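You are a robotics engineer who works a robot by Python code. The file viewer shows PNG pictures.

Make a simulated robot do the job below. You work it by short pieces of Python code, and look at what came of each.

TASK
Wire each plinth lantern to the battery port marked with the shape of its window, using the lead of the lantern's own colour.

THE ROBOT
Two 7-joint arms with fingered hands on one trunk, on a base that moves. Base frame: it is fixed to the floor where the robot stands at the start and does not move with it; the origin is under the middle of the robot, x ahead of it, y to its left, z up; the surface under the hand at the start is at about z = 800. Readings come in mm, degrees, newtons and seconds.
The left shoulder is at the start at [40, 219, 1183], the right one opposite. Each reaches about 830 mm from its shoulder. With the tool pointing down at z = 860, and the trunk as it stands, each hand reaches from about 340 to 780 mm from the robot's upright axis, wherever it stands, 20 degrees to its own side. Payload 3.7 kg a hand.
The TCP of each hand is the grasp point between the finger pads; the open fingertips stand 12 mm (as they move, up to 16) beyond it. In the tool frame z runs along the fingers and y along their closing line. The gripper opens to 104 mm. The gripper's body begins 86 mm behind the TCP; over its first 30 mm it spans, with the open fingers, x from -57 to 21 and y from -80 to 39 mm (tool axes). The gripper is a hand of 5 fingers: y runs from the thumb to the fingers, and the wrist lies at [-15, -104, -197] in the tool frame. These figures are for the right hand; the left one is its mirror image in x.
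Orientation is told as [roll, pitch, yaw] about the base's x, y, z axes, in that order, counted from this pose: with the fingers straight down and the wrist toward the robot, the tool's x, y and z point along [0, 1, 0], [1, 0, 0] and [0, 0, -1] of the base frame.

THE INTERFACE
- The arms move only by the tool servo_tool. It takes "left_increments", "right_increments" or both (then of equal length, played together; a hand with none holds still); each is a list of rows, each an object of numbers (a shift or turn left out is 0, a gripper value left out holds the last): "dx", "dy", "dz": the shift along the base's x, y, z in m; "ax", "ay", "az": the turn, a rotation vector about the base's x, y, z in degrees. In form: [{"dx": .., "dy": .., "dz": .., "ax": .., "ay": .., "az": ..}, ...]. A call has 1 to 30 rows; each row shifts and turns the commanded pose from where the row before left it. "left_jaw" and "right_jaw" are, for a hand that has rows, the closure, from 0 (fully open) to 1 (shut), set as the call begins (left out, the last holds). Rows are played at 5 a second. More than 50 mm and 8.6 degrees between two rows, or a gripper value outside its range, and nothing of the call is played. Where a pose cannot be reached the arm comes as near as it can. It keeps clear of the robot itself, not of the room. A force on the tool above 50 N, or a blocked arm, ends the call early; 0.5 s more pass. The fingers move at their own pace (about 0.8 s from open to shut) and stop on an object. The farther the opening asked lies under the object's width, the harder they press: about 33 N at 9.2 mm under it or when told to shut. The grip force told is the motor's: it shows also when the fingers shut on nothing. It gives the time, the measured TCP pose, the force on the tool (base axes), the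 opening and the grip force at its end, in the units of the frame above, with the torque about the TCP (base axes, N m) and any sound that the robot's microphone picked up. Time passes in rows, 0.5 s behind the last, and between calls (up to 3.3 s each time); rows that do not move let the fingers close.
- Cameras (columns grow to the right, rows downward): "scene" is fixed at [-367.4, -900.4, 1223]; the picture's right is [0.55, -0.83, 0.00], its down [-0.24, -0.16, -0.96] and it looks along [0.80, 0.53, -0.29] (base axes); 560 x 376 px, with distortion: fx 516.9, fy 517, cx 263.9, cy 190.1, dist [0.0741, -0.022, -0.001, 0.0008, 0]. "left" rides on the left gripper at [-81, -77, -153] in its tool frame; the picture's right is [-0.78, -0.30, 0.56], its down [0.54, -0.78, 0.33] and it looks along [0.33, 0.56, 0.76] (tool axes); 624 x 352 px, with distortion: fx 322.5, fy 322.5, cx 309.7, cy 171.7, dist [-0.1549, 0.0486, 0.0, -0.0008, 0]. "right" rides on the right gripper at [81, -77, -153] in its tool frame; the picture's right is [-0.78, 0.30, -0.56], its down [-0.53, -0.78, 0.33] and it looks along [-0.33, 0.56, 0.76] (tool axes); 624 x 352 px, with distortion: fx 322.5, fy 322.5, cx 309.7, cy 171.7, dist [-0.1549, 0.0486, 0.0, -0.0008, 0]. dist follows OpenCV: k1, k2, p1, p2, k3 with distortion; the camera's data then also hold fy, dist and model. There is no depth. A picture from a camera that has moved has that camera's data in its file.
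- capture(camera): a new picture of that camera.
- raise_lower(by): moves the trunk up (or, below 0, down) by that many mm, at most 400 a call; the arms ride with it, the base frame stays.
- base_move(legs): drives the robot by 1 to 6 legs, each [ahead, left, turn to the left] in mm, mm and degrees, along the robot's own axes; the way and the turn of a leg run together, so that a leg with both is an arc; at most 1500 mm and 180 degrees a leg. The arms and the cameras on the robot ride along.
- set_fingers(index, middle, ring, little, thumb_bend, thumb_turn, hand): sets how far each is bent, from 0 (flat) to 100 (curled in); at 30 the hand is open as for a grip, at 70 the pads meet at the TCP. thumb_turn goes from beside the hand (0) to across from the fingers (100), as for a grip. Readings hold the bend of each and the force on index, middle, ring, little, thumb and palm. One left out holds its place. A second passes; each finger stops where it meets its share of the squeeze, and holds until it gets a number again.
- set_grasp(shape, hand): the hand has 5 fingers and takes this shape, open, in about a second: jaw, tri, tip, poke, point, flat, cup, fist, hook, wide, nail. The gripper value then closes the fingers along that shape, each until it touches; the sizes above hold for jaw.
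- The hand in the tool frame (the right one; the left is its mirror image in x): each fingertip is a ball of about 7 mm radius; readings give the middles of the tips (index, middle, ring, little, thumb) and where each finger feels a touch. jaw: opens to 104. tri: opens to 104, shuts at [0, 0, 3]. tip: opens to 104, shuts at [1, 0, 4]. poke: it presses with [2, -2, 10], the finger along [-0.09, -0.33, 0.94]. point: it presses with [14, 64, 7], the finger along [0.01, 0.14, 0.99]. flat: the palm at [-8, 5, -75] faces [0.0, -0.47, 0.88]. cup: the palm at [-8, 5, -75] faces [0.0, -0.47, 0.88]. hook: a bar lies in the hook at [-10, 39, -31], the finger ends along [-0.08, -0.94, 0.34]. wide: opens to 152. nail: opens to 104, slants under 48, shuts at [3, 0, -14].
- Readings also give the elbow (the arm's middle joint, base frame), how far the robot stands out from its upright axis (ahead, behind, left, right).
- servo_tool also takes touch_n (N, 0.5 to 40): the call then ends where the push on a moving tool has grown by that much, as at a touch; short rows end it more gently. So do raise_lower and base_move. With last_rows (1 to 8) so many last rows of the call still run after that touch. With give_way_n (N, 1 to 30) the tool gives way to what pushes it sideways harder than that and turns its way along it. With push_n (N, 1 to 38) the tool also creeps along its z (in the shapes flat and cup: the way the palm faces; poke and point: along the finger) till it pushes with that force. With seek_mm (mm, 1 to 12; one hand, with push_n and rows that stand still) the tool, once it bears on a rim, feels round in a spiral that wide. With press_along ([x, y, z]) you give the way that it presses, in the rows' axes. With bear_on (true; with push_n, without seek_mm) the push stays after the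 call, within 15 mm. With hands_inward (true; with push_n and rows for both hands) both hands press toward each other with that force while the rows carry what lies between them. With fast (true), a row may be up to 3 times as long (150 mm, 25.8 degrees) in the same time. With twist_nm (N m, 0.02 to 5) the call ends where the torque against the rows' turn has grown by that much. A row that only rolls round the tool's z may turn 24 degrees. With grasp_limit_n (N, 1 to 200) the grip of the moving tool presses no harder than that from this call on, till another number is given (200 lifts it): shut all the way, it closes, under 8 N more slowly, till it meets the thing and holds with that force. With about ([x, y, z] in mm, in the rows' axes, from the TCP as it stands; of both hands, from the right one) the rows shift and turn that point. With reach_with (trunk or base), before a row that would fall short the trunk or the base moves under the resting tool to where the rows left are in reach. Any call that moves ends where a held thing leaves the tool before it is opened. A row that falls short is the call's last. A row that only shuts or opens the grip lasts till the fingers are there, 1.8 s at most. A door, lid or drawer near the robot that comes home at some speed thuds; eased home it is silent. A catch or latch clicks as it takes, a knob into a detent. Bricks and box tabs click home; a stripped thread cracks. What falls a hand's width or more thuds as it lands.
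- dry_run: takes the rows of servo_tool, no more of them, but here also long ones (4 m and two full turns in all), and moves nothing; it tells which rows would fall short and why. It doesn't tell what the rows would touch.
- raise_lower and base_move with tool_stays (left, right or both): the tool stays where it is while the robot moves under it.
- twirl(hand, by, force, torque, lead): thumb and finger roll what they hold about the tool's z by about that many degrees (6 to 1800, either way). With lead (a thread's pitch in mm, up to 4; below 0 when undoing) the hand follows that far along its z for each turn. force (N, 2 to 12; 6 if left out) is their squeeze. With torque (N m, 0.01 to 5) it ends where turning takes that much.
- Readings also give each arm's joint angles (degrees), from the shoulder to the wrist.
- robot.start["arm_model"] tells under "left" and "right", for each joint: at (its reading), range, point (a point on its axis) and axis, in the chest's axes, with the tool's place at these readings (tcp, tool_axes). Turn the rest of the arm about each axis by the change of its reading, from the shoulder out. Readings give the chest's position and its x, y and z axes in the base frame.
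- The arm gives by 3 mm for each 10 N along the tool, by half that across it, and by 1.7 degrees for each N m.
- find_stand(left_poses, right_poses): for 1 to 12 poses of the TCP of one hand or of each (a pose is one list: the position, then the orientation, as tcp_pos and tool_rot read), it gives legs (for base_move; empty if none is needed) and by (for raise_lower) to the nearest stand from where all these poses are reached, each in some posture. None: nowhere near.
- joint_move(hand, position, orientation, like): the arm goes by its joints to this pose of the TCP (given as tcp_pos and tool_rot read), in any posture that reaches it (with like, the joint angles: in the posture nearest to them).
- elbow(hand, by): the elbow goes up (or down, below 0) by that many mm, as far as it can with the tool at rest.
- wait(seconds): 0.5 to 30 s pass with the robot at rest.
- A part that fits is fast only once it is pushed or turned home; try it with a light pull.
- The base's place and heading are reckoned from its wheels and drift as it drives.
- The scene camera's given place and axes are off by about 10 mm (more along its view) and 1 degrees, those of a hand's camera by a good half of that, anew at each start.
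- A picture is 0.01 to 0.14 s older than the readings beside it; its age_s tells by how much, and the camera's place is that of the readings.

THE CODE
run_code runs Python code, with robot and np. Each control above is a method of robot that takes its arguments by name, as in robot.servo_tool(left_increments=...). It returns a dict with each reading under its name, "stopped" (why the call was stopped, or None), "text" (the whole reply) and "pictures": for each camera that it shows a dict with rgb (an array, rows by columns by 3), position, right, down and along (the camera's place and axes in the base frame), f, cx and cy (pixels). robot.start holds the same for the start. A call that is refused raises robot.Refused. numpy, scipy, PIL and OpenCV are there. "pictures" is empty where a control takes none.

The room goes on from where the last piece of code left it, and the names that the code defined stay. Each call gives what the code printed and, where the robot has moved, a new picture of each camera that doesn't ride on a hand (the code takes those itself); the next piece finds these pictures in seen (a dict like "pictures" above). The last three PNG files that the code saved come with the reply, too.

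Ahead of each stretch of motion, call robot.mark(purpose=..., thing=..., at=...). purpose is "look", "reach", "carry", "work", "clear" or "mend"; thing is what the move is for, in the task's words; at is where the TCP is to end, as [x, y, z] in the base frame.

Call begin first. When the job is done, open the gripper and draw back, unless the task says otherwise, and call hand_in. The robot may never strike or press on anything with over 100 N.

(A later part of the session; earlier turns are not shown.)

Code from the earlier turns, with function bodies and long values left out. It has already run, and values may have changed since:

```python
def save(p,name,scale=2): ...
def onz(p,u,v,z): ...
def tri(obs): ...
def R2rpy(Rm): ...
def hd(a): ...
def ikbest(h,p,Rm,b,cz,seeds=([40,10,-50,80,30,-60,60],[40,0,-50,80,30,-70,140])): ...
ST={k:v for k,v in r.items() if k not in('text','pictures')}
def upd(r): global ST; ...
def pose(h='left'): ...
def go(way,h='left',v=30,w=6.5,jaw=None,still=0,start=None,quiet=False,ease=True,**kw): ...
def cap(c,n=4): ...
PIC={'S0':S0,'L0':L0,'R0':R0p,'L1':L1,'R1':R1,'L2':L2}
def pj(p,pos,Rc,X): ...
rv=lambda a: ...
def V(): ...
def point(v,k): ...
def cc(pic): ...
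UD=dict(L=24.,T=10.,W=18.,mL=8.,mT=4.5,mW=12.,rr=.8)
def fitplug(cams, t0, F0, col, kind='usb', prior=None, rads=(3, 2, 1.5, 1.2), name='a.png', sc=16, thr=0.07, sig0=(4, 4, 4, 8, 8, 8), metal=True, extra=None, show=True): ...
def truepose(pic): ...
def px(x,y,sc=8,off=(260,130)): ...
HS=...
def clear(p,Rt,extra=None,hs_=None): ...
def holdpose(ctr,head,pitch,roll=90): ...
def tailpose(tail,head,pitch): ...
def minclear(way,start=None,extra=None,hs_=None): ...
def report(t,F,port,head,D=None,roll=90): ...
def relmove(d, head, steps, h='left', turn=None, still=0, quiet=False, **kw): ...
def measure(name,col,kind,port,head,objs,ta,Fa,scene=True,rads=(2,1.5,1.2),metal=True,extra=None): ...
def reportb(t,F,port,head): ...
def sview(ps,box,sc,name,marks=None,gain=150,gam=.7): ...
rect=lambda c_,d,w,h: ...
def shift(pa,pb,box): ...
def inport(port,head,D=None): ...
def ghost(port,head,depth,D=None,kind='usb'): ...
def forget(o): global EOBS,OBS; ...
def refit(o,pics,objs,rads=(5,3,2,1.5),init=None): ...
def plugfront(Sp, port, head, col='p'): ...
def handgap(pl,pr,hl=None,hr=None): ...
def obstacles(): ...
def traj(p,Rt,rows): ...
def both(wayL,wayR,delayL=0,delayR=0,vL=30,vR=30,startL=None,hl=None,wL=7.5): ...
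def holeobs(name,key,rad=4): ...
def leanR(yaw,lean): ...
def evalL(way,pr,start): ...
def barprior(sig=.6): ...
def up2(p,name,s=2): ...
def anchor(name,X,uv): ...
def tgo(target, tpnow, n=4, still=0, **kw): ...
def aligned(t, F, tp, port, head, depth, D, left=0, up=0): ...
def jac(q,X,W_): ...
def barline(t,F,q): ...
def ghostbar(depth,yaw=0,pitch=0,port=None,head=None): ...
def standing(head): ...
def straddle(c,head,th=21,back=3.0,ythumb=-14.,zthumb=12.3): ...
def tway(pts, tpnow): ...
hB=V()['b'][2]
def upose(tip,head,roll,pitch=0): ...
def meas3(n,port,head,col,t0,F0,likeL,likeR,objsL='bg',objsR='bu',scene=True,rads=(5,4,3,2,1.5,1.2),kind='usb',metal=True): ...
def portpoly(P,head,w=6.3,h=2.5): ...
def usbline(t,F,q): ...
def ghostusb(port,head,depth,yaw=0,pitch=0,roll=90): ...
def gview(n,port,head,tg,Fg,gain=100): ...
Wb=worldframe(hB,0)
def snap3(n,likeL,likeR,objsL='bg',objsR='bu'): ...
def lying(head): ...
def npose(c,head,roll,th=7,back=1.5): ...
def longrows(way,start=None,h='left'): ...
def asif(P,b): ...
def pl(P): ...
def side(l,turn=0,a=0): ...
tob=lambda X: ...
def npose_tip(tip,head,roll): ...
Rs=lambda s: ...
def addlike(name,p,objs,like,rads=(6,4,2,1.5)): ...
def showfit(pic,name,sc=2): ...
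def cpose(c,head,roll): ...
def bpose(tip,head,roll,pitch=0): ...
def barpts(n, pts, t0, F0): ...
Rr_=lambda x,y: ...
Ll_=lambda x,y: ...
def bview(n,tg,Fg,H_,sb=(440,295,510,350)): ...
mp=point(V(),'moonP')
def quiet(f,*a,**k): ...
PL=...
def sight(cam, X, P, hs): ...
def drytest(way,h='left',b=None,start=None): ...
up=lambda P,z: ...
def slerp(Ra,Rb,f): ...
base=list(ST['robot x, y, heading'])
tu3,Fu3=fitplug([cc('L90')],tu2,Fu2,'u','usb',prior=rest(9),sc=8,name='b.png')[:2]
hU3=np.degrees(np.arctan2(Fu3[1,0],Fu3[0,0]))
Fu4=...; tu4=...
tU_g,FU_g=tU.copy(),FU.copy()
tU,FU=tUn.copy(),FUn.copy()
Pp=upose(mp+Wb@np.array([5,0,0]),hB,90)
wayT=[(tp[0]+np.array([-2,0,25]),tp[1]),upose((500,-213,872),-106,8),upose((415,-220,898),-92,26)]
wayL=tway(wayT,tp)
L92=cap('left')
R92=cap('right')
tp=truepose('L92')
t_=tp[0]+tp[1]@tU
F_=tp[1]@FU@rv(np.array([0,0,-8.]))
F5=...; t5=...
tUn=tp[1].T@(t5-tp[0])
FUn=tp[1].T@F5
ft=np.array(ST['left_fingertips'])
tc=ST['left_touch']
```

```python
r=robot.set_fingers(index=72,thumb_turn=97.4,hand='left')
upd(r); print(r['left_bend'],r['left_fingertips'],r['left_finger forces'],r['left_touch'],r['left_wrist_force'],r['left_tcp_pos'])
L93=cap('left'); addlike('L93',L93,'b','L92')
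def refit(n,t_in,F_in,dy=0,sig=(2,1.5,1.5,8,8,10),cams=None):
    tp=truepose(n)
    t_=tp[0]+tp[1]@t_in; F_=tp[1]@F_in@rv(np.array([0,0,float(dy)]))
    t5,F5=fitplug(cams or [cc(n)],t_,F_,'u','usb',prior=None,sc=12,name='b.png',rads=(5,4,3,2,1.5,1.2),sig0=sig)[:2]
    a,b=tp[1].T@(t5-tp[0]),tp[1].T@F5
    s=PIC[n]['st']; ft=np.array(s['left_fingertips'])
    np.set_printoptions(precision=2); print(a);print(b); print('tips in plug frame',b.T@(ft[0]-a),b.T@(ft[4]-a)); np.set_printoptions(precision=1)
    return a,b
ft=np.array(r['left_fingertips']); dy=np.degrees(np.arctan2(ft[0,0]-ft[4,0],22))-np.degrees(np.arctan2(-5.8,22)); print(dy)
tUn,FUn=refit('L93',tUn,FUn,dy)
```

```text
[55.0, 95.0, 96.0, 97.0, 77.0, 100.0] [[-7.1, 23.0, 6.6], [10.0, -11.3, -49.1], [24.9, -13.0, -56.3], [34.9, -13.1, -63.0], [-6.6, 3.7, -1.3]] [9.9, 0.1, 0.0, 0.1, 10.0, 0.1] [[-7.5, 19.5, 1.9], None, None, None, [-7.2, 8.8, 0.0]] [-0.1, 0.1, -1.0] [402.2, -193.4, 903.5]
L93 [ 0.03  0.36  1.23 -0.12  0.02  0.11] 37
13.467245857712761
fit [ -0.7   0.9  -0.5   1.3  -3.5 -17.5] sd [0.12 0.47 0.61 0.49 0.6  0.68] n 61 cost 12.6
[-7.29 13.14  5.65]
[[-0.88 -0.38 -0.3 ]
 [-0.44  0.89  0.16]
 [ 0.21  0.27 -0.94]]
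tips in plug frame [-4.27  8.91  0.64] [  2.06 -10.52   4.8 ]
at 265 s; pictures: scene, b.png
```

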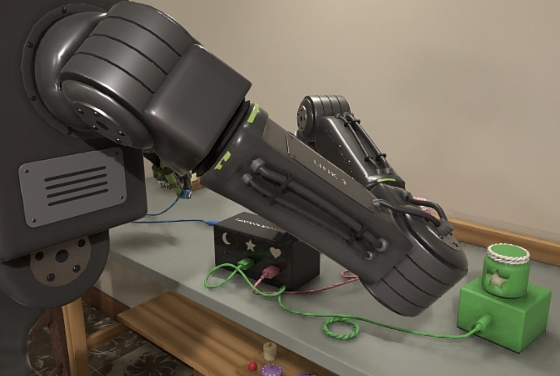

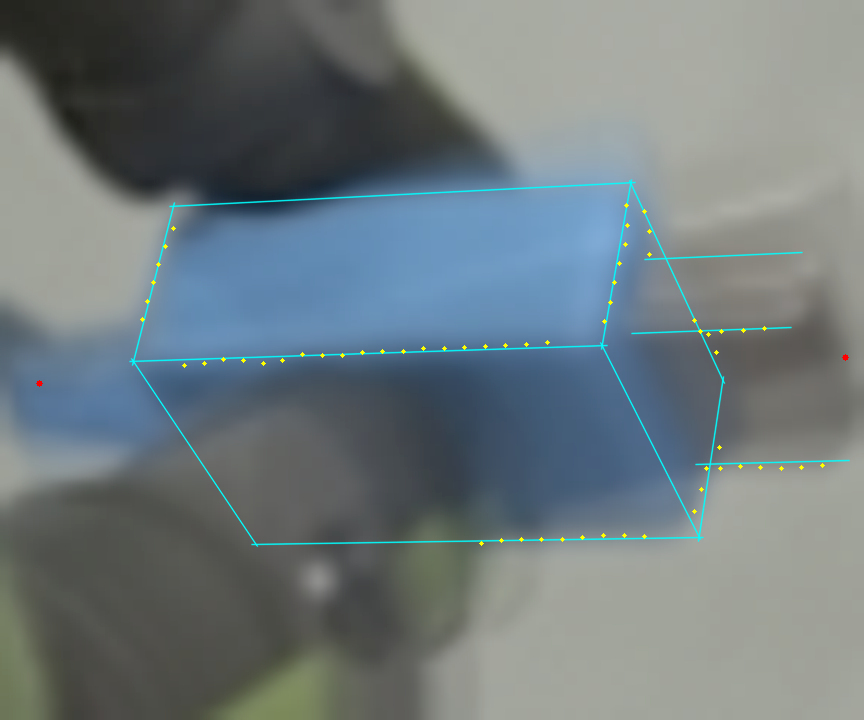

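```python
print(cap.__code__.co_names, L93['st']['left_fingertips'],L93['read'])
c_=robot.capture(camera='left'); print({k:v for k,v in c_.items() if k not in('pictures','text')}); print(c_['text'][:600])
L93=cap('left'); addlike('L93',L93,'b','L92')
tUn,FUn=refit('L93',np.array([-8.0,12.2,5.3]),FU,-5)
```

```text
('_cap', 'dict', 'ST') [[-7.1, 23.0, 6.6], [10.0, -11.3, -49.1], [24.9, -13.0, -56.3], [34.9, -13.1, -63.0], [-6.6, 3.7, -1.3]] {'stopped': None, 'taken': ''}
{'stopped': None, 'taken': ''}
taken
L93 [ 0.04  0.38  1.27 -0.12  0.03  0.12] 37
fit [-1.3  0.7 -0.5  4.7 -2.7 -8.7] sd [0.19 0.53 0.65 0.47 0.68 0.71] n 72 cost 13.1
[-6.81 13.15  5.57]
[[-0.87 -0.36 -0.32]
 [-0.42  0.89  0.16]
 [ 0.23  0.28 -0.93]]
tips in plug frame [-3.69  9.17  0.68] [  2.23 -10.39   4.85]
at 265 s; pictures: b.png
```

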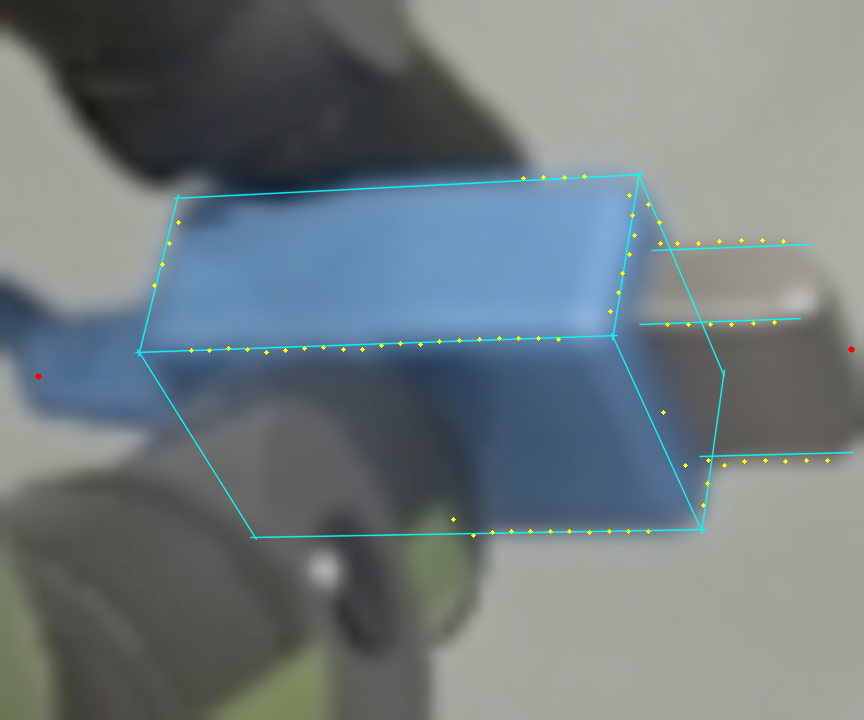

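```python
r=robot.wait(seconds=0.5); upd(r); print(r['time'],r['left_bend'],r['left_fingertips'],r['left_finger forces'],r['left_touch'])
L94=cap('left'); addlike('L94',L94,'b','L92')
tUn,FUn=refit('L94',tUn,FUn,0)
tU,FU=tUn.copy(),FUn.copy()
for d in (-18,0,5):
    Pp=upose(mp+Wb@np.array([d,0,0]),hB,90); print(d,Pp[0],R2rpy(Pp[1]),clear(*Pp)[:3])
print(HS)
```

```text
265.7 [55.0, 95.0, 96.0, 97.0, 77.0, 100.0] [[-7.1, 23.0, 6.6], [10.5, -11.8, -50.0], [24.9, -13.0, -56.3], [34.9, -13.1, -63.0], [-0.4, 5.0, -1.3]] [8.8, 0.1, 0.0, 0.0, 8.7, 0.0] [[-6.2, 20.8, 0.6], None, None, None, [-2.6, 10.3, -0.1]]
L94 [ 0.08  0.44  1.37 -0.11  0.05  0.13] 39
fit [-0.1 -0.  -0.1  0.2  0.2 -0.6] sd [0.28 0.43 0.66 0.46 0.69 0.67] n 73 cost 10.7
[-6.68 13.15  5.58]
[[-0.87 -0.37 -0.33]
 [-0.43  0.89  0.15]
 [ 0.23  0.27 -0.93]]
tips in plug frame [-3.68  9.17  0.69] [ -3.52 -11.45   3.13]
-18 [ 293.8 -361.9  847.3] [ 53.4  62.6 155.6] [(np.float64(12.213335703963821), 'table', 2), (np.float64(22.297746272679625), 'b', 6), (np.float64(185.17854485765145), 'knob', 4)]
0 [ 311.8 -363.4  847.3] [ 53.4  62.6 155.6] [(np.float64(5.051469602068835), 'b', 5), (np.float64(12.213335703963821), 'table', 2), (np.float64(169.09351715132058), 'knob', 4)]
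5 [ 316.7 -363.9  847.3] [ 53.4  62.6 155.6] [(np.float64(0.051469602068848985), 'b', 5), (np.float64(12.213335703963821), 'table', 2), (np.float64(164.69254420388253), 'knob', 4)]
[[  -7.   23.    6.    7.]
 [  -8.   29.  -10.    9.]
 [ -10.   37.  -35.   10.]
 [ -11.   22.  -75.   14.]
 [  -7.    2.   -4.    8.]
 [  -7.  -13.  -21.   11.]
 [  -6.  -28.  -47.   13.]
 [  -6.  -32.  -72.   19.]
 [  10.   22.  -35.   10.]
 [  10.    4.  -30.    9.]
 [  27.   20.  -38.   10.]
 [  27.    2.  -35.    9.]
 [  43.   15.  -48.    9.]
 [  43.    0.  -45.    9.]
 [  10.   22.  -75.   13.]
 [  27.   20.  -78.   13.]
 [  45.   15.  -82.   13.]
 [  -2.    5. -100.   22.]
 [  35.    5. -100.   22.]
 [   0.  -35. -115.   25.]
 [  35.  -35. -115.   25.]
 [  15.  -65. -145.   40.]
 [  15. -104. -197.   55.]
 [ -81.  -77. -153.   32.]
 [ -50.  -75. -155.   25.]]
at 266 s; pictures: scene, b.png
```

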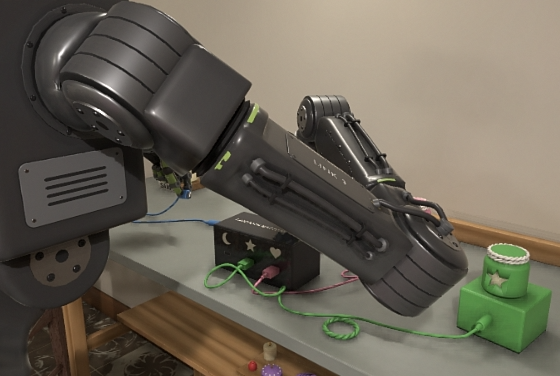

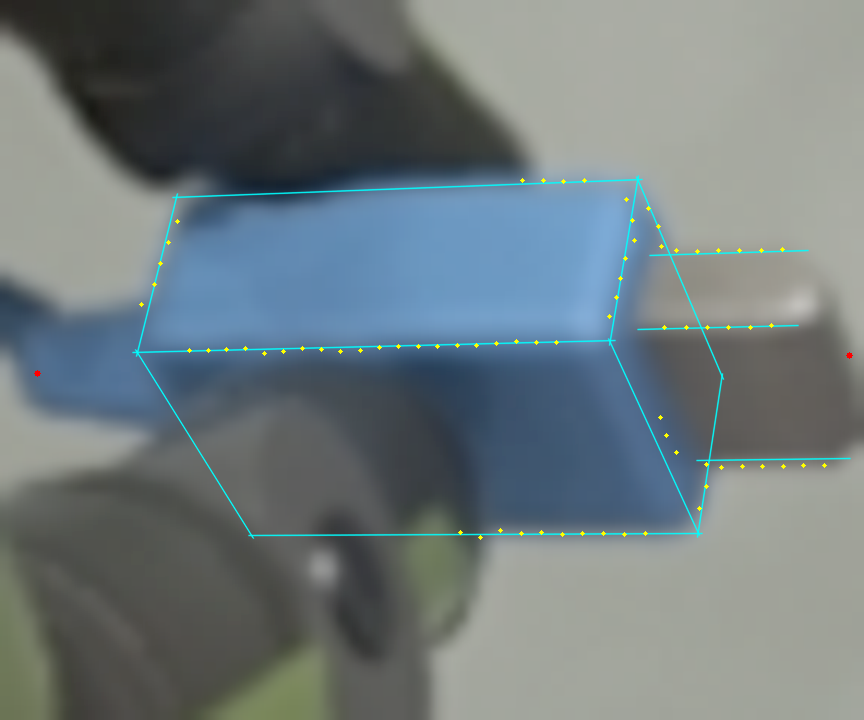

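```python
HS_old=HS.copy()
HS[4:8,0]+=np.array([6.6,5.5,4,2])
tp=truepose('L94')
wayT=[upose((345,-245,880),-80,45),upose((308,-295,856),-52,68),upose(mp+Wb@np.array([-26,22,8]),-22,84),upose(mp+Wb@np.array([-18,0,0]),hB,90)]
wayL=tway(wayT,tp)
rl,rr=both(wayL,[pose('right')],vL=22)
print(drytest(wayL+tway([upose(mp+Wb@np.array([9,0,0]),hB,90),PL['usbpush']],tp)))
for P in wayT+[upose(mp+Wb@np.array([9,0,0]),hB,90)]:
    o=ikbest('left',*P,base,1186,seeds=(ST['left_joint angles'],[0,0,-20,130,20,-105,130])); print(np.round(o[0]),round(float(o[1]),2),np.round(o[2][3]),clear(*P)[:2])
c92=cc('R89')
for uv in [(222,262),(162,320),(272,320)]:
    print([np.round(onz(cc('R91'),uv[0]/2,uv[1]/2,z)) for z in (820,835,850)])
print(tri([(cc('R91'),222/2,263/2),(cc('L92'),1172/2,695/2)]))
```

```text
18 rows; hand gap [191, 178, 165, 152, 140, 138, 138, 138, 139, 143, 144, 137, 131, 125, 120, 114, 108, 105]
clearance {'b': (np.float64(15.3), 5, 0.98), 'table': (np.float64(13.2), 2, 0.98)} wrist 303 355
clearance {'b': (np.float64(9.8), 8, 0.0)} wrist 502 502
every row is in reach
['every row is in reach', 'left fingertips at the last pose, as now bent (base frame): [[303.0, -363.0, 798.0], [278.0, -345.0, 860.0], [263.0, -342.0, 863.0], [251.0, -338.0, 866.0], [296.0, -368.0, 817.0]]']
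[  62.   51.  -72.  123.   69. -100.  117.] 0.01 [ 256.   72. 1092.] [(np.float64(69.41109882010062), 'table', 0), (np.float64(100.22189531936526), 'b', 5)]
[ 56.  48. -71. 116.  86. -90. 140.] 0.01 [ 252.   63. 1067.] [(np.float64(43.030788983635375), 'table', 0), (np.float64(58.01669337929316), 'b', 5)]
[ 44.  50. -68. 118.  87. -67. 161.] 0.01 [ 219.   78. 1036.] [(np.float64(24.064743057053306), 'table', 1), (np.float64(31.13476225221884), 'b', 5)]
[ 11.  33. -33. 121.  65. -79. 169.] 0.04 [120.  25. 923.] [(np.float64(12.213335703963821), 'table', 2), (np.float64(25.545426745683663), 'b', 6)]
[ 18.  36. -38. 116.  70. -75. 169.] 0.04 [152.  32. 941.] [(np.float64(-0.12032147724220188), 'b', 6), (np.float64(12.213335703963821), 'table', 2)]
[array([ 281., -367.,  820.]), array([ 280., -374.,  835.]), array([ 279., -381.,  850.])]
[array([ 261., -389.,  820.]), array([ 261., -394.,  835.]), array([ 261., -400.,  850.])]
[array([ 296., -390.,  820.]), array([ 294., -396.,  835.]), array([ 292., -402.,  850.])]
(array([ 279.1, -361.8,  811.5]), [3.2, 3.2])
at 266 s; pictures: scene
```

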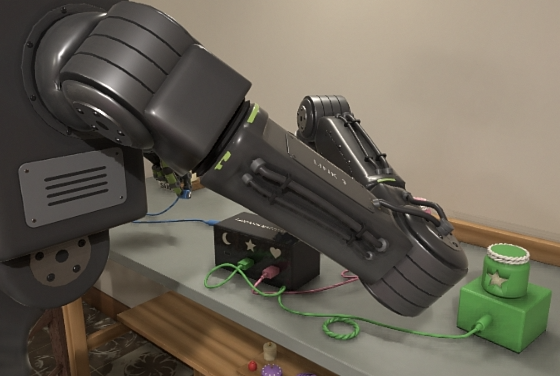

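```python
wayT[-1]=upose(mp+Wb@np.array([-15,0,0]),hB,90)
wayL=tway(wayT,tp)
robot.mark(purpose="carry",thing="blue lead's flat plug to the moon port",at=list(np.round(wayT[-1][0])))
r=go(wayL,'left',v=22)
L95=cap('left');R95=cap('right');save(L95,'a.png');save(R95,'b.png')
```

```text
t 270.6 stopped: None
   tcp_pos [296.0, -364.9, 847.4]
   tool_rot [53.4, 62.2, 155.2]
   wrist_force [0.1, 0.2, -1.0]
   moment [-0.03, -0.01, 0.01]
   opening 6.1
   grasp_force 8.1
   finger forces [8.7, 0.1, 0.0, 0.0, 8.7, 0.1]
   fingertips [[-7.1, 23.0, 6.6], [10.5, -11.8, -50.0], [24.9, -13.0, -56.3], [34.9, -13.1, -63.0], [-0.4, 5.0, -1.3]]
   joint angles [15.4, 38.5, -39.4, 121.9, 67.8, -73.5, 172.3]
   elbow [142.2, 39.5, 945.0]
   left_touch [[-6.6, 20.1, 0.4], None, None, None, [-2.9, 9.9, -0.1]]
   left joints allow a turn about the tool's z of [120.0, -30.0]
   stops so far 1
   rows 20 err [-1.7 -0.8  1.6] [ 0.1  0.4 -0.3]
at 271 s; pictures: scene, a.png, b.png
```

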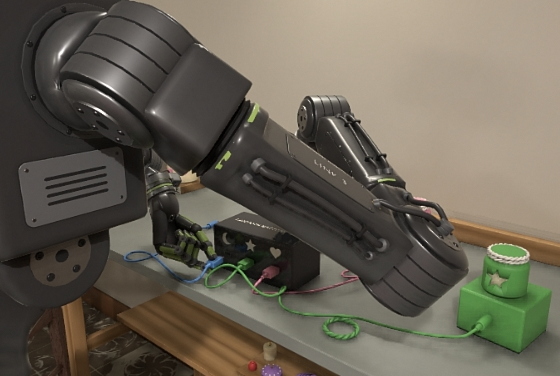

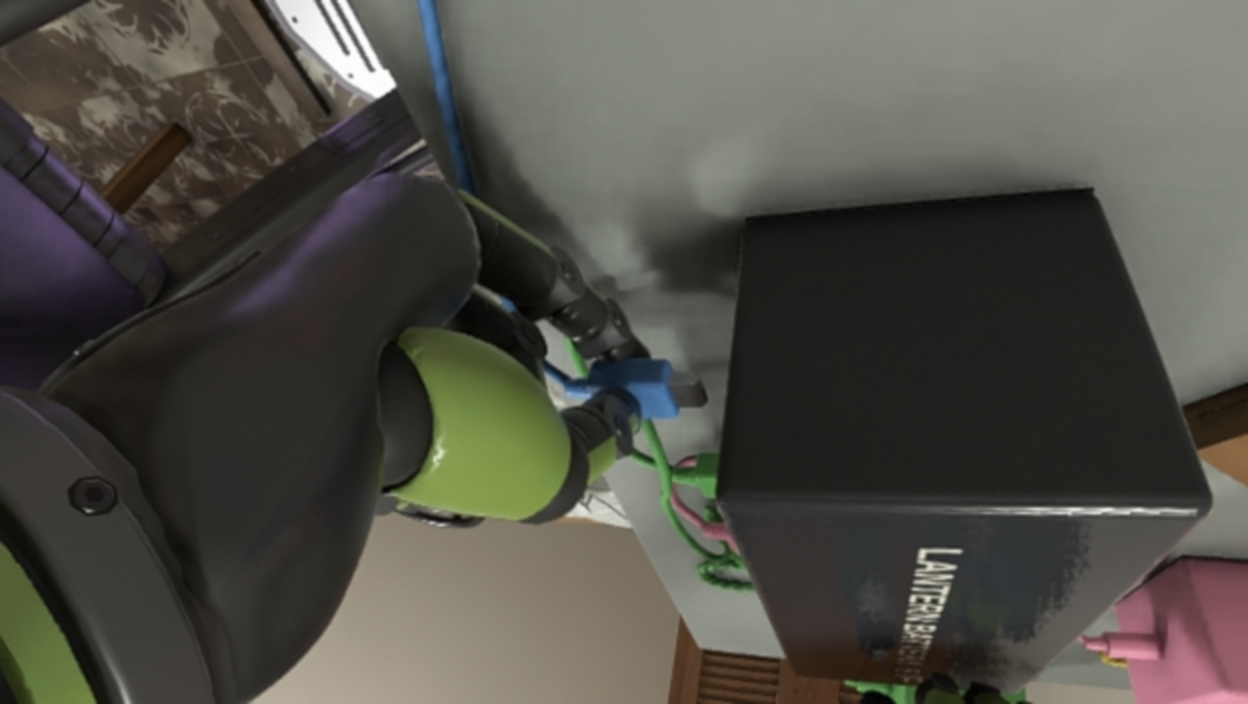

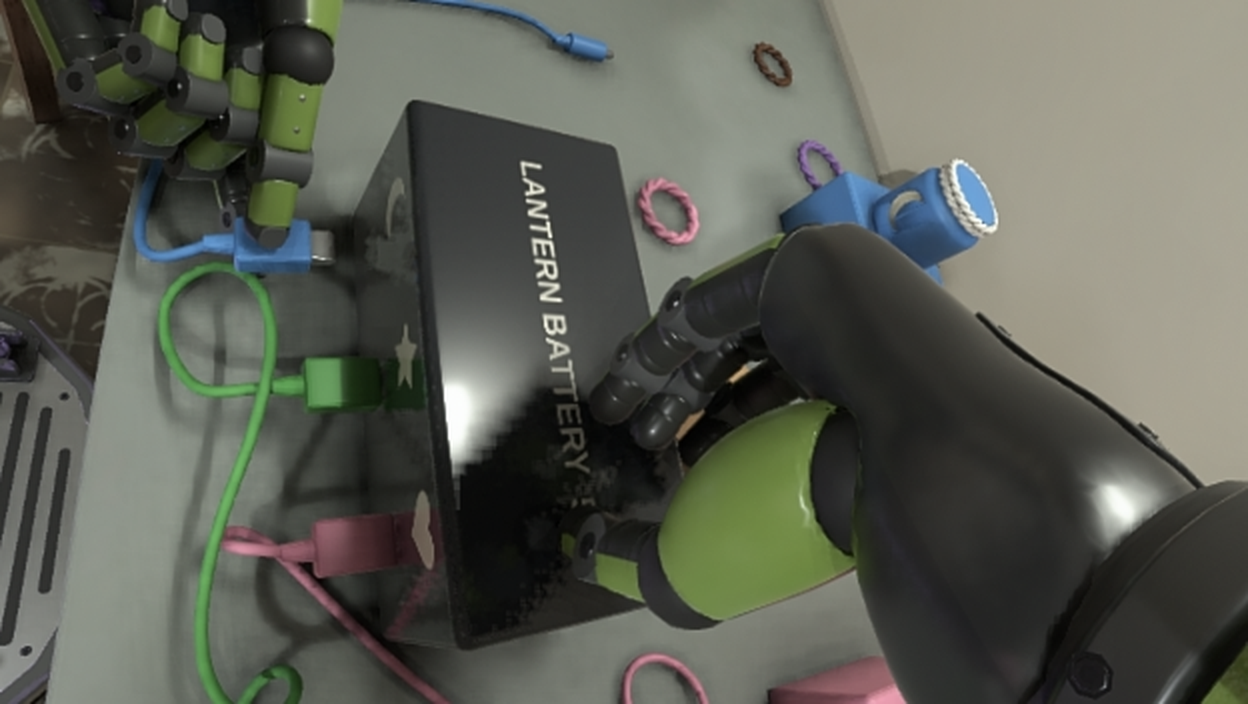

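```python
robot.mark(purpose="work",thing="battery (hold it down)",at=[371,-471,895])
r=robot.servo_tool(right_increments=[{'dx':0.0}]*7,push_n=20,bear_on=True,press_along=[0,0,-1])
upd(r); print(r['stopped'],r['right_tcp_pos'],r['right_wrist_force'],r['right_finger forces'],r['left_fingertips'],r['left_finger forces'])
tp,t,F,tU,FU=meas3(96,mp,hB,'u',tU,FU,'L56','R91',objsL='b',objsR='bu')
```

```text
None [371.7, -470.3, 896.8] [-2.2, -1.6, 19.4] [2.0, 0.3, 0.1, 0.0, 16.6, 0.0] [[-7.1, 23.0, 6.6], [10.5, -11.8, -50.0], [24.9, -13.0, -56.3], [34.9, -13.1, -63.0], [-0.4, 5.0, -1.3]] [8.7, 0.1, 0.1, 0.0, 8.7, 0.0]
L96 [-0.64  0.01  0.73  0.03  0.08  0.52] 54
R96 [-0.18 -0.91  0.96 -0.17  0.03  0.05] 64
fit [-0.   0.1 -0.6 -2.4 -2.6 -1.8] sd [0.06 0.05 0.05 0.43 0.31 0.39] n 184 cost 76.1
tip rel port (in,left,up) [-16.33   0.08  -0.73] turn about (in,left,up) [-2.2 -1.6  2.7]
centre [-6.5 13.2  6.2] axis [-0.872 -0.454  0.181] n [-0.384  0.866  0.32 ]
tips in plug frame [array([-3.8,  8.9,  1.8]), array([ -2.9, -11.8,   3.4])]
touch in plug frame [array([-4.9,  4.9,  6.3]), array([-3.1, -6. ,  4.1])]
at 272 s; pictures: scene, a.png
```

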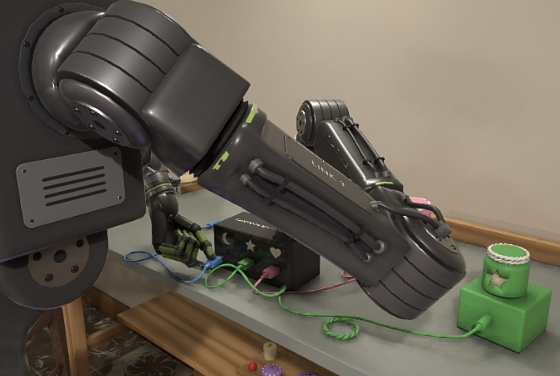

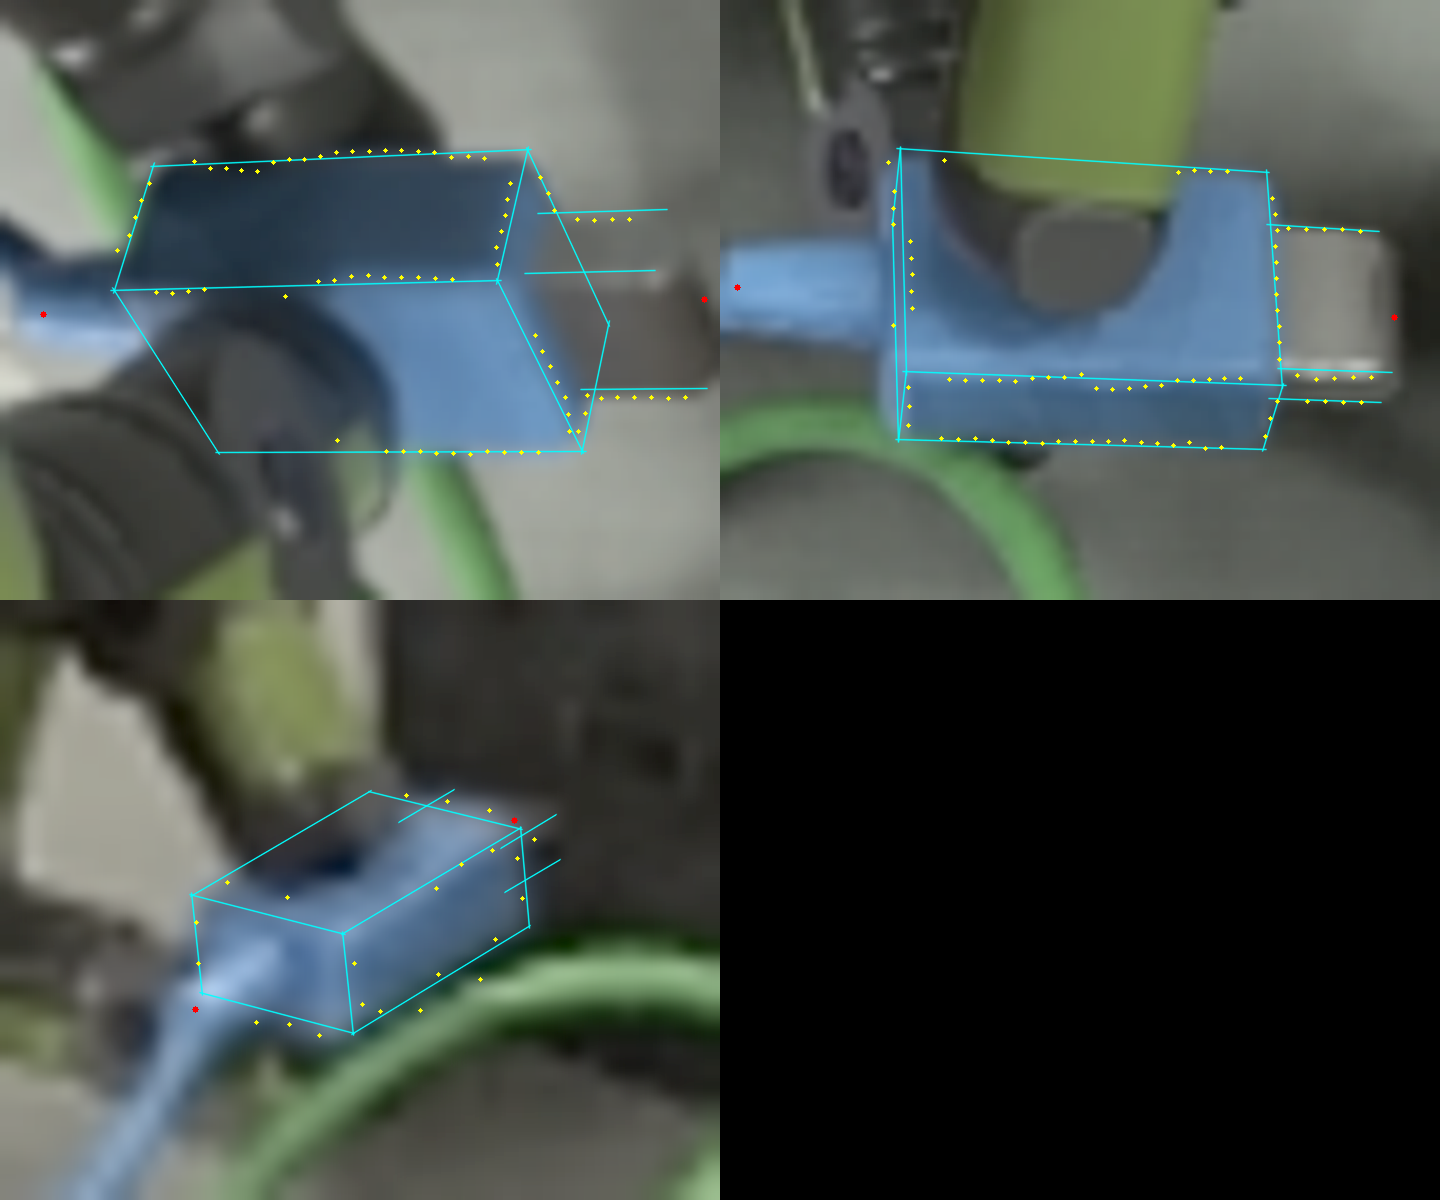

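```python
tg_=aligned(t,F,tp,mp,hB,-3.5,UD)
print(tg_[0],R2rpy(tg_[1]),clear(*tg_)[:2],drytest(tway([tg_,(tg_[0]+Wb@np.array([15,0,0]),tg_[1])],tp))[0])
robot.mark(purpose="work",thing="blue lead's flat plug into the moon port",at=list(np.round(tg_[0]+Wb@np.array([12,0,0]))))
tgo(tg_,tp,n=3)
print(ST['left_joint angles'],ST['left_fingertips'],ST['left_finger forces'])
tp,t,F,tU,FU=meas3(97,mp,hB,'u',tU,FU,'L96','R96',objsL='b',objsR='bu')
```

```text
[ 308.9 -362.6  847.4] [ 54.3  60.9 153.8] [(np.float64(8.067054927043383), 'b', 6), (np.float64(12.985397758871727), 'table', 2)] every row is in reach
shift [13.3 -0.2  1.3] turn [ 0.1  1.5 -2.8]
None [14.6  0.7  0.5] [0.2, 0.8, 0.0]
[18.8, 37.5, -39.2, 117.0, 72.7, -75.6, 167.9] [[-7.1, 23.0, 6.6], [10.5, -11.8, -50.0], [24.9, -13.0, -56.3], [34.9, -13.1, -63.0], [-0.4, 5.0, -1.3]] [8.7, 0.0, 0.1, 0.0, 8.6, 0.0]
L97 [-0.54  0.73 -0.51 -0.1  -0.11  0.58] 49
R97 [-0.19 -0.94  0.8  -0.11  0.02  0.04] 66
fit [-0.9 -0.   0.4  1.1  0.3  0. ] sd [0.07 0.06 0.06 0.51 0.42 0.56] n 124 cost 39.7
tip rel port (in,left,up) [-2.46  0.08 -0.71] turn about (in,left,up) [-1.6 -0.4  0.1]
centre [-5.8 13.6  5.6] axis [-0.871 -0.455  0.185] n [-0.39   0.87   0.303]
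tips in plug frame [array([-2.9,  8.9,  1.3]), array([ -2.1, -11.7,   3.2])]
touch in plug frame [array([-4.6,  4.8,  5.6]), array([-1.4, -6.2,  3.3])]
at 274 s; pictures: scene, a.png
```

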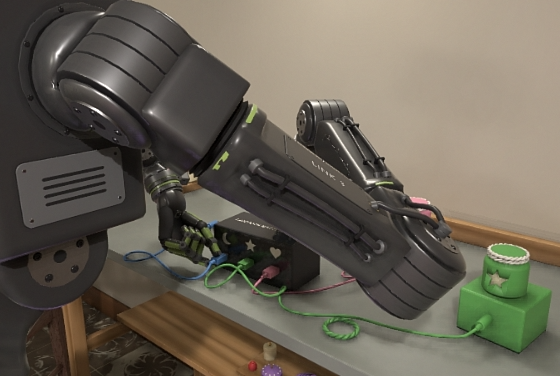

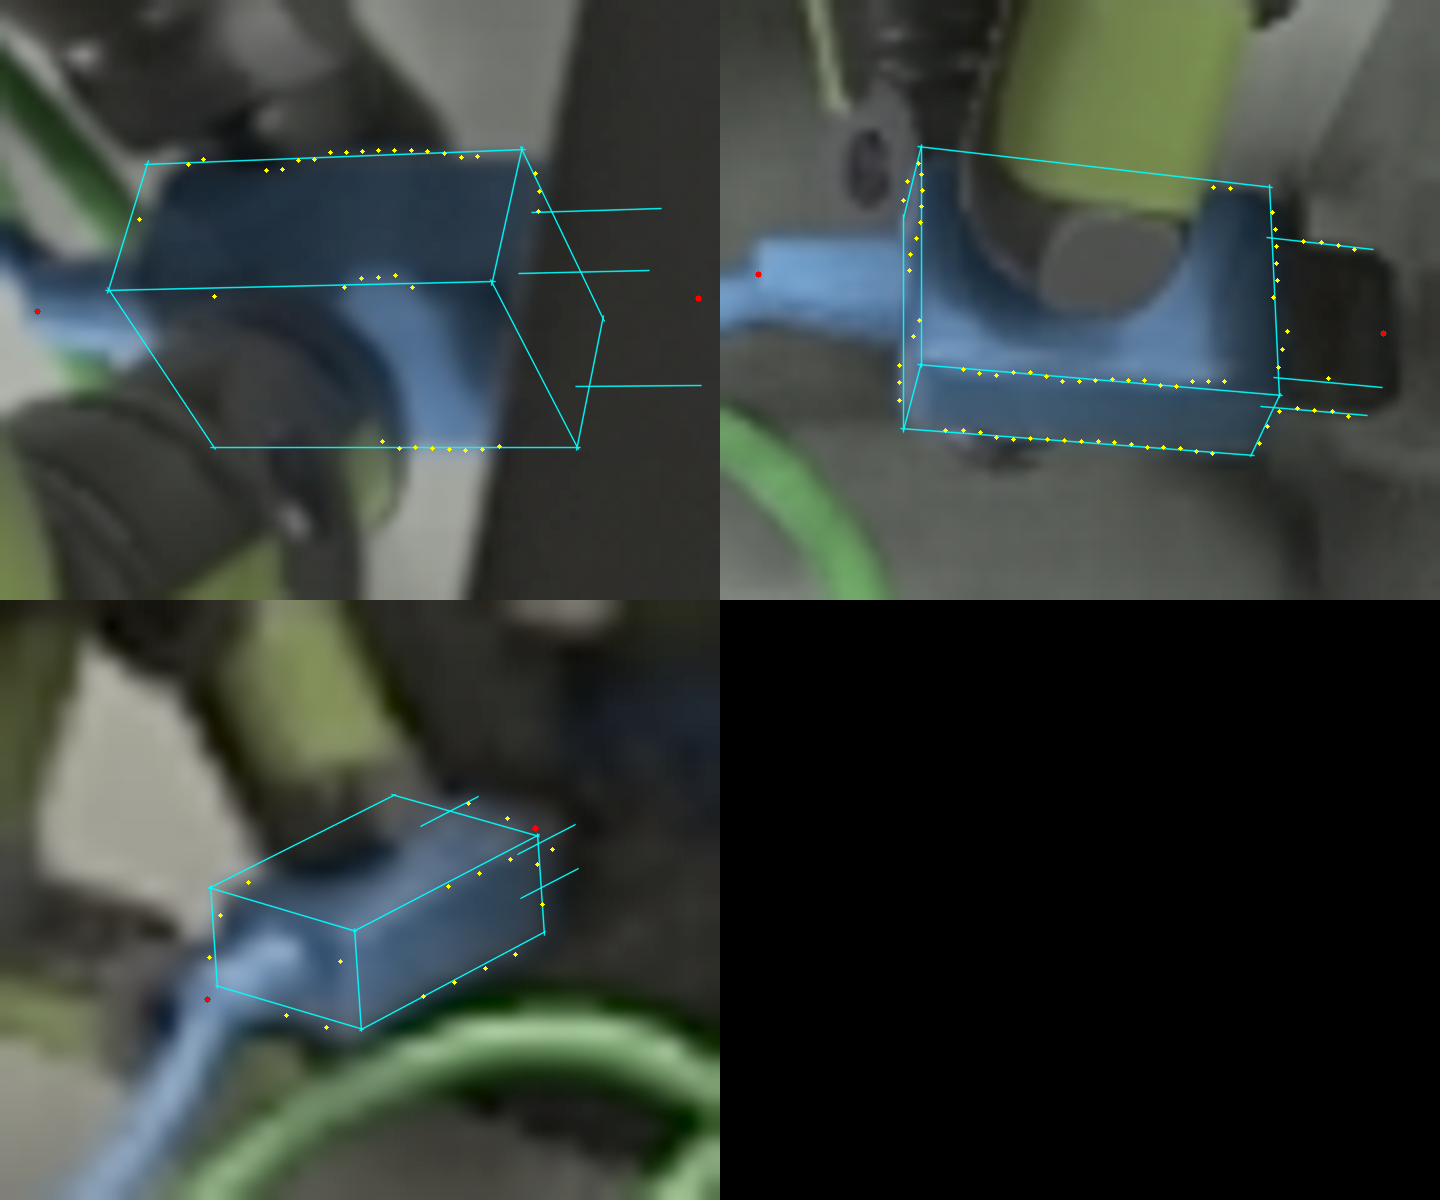

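```python
r=relmove([(1,0,0.8),(11,0,0)],hB,[1,8],touch_n=4)
tp,t,F,tUx,FUx=meas3(98,mp,hB,'u',tU,FU,'L97','R97',objsL='b',objsR='bu',metal=False)
```

```text
t 275.7 stopped: stopped in row 6 (left hand): the force on the tool changed by as much as was asked; the commanded pose now lies on the row's line, as far along as the tool got
   tcp_pos [312.9, -363.3, 849.3]
   tool_rot [54.7, 61.1, 153.9]
   wrist_force [-2.2, 0.1, 0.3]
   moment [0.0, 0.01, 0.0]
   opening 6.1
   grasp_force 9.0
   finger forces [9.1, 0.1, 0.0, 0.0, 9.0, 0.0]
   fingertips [[-7.1, 23.0, 6.6], [10.2, -10.6, -50.2], [24.9, -13.0, -56.3], [34.9, -13.1, -63.0], [-0.3, 6.3, -2.2]]
   joint angles [19.3, 37.3, -39.1, 116.3, 73.3, -76.0, 167.4]
   elbow [158.6, 34.9, 945.7]
   left_touch [[-6.1, 20.7, 0.3], None, None, None, [-2.3, 10.2, 0.5]]
   right_still pressing with 20
   right_touch [None, None, None, None, [3.9, -24.9, 11.3]]
   left joints allow a turn about the tool's z of [360.0, -30.0]
   stops so far 1
   stopped in row 6 (left hand) the force on the tool changed by as much as was asked; the commanded pose now lies on the row's line, as far along as the tool got
   moved (in,left,up) [3.2 0.7 1.2] force [-2.2 -0.1  0.3]
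L98 [-0.76  1.17 -0.66 -0.07 -0.11  0.63] 51
R98 [-0.87 -1.32 -0.46 -0.22 -0.06  0.1 ] 64
fit [-0.9 -0.  -0.1  0.9  3.2 -1.6] sd [0.08 0.07 0.07 0.58 0.53 0.76] n 103 cost 36.8
tip rel port (in,left,up) [-0.13 -0.44 -0.12] turn about (in,left,up) [-0.6 -1.9 -3.2]
centre [-5.  14.   5.6] axis [-0.842 -0.488  0.229] n [-0.419  0.86   0.293]
tips in plug frame [array([-2.3,  8.9,  1.1]), array([ -1.9, -10.9,   4.4])]
touch in plug frame [array([-3.5,  4.7,  6.3]), array([-1.5, -5.9,  3.2])]
at 276 s; pictures: scene, a.png
```

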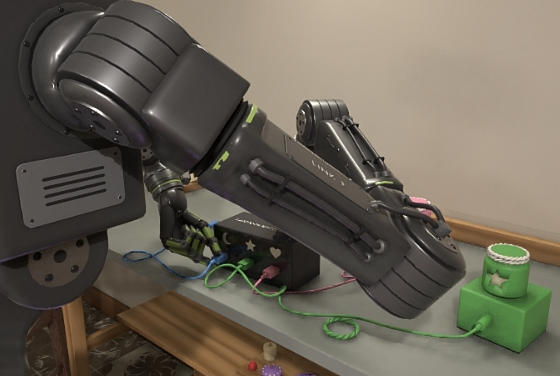

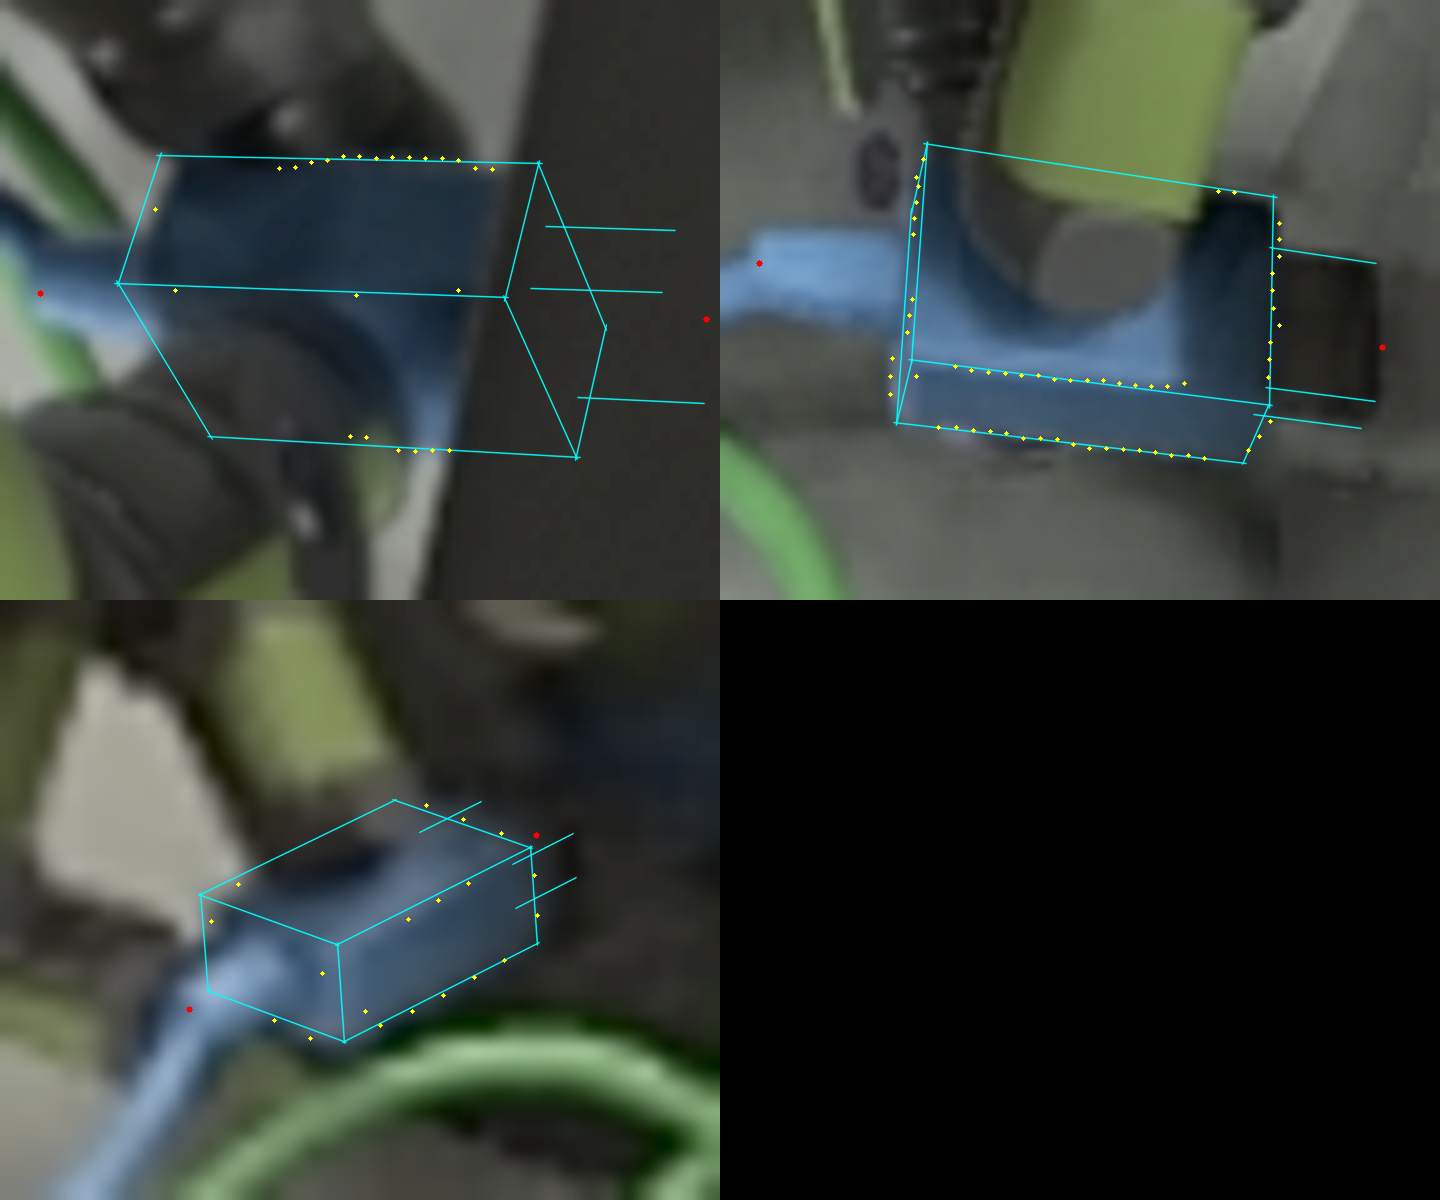

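```python
def zoomv(items,name,half=(22,14),sc=14,gain=90,gam=0.7):
    ims=[]
    for p,c,X,polys in items:
        uv=pj(p,*( (c['position'],np.stack([c['right'],c['down'],c['along']],1)) ),X) if False else None
    return None
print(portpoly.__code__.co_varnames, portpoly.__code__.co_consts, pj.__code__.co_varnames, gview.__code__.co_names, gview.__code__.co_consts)
sp=point(V(),'starP')
for n in (57,58,59):
    tpn=truepose('L%d'%n)
    tt,FF=fitplug([cc('L%d'%n),cc('R%d'%n)],tpn[0]+tpn[1]@tU_g,tpn[1]@FU_g,'g','usb',rads=(5,4,3,2,1.5,1.2),show=False,metal=False)[:2]
    print(n,PIC['L%d'%n]['st']['left_wrist_force']); report(tt,FF,sp,hB)
tg,Fg=ghostusb(mp,hB,0)
gview(98,mp,hB,tg,Fg,gain=60)
```

```text
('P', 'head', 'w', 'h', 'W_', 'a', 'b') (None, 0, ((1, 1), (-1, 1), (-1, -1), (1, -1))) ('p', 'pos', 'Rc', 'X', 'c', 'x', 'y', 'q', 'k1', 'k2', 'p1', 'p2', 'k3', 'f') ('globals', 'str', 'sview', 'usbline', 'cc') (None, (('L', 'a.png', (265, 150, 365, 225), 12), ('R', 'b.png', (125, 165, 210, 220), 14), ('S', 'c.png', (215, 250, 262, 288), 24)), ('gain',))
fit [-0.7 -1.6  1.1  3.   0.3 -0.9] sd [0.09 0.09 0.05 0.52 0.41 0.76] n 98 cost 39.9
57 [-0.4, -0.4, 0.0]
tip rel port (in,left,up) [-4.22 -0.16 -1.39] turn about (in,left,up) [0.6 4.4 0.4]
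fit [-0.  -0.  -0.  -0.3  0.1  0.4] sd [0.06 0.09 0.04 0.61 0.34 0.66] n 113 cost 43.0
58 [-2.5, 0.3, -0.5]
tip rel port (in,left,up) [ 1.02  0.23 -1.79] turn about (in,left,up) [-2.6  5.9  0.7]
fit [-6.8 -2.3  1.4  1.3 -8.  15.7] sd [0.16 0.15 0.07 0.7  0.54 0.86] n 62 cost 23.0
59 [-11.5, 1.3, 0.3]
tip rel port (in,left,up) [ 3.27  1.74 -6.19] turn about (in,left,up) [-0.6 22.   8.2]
at 276 s; pictures: a.png, b.png, c.png
```

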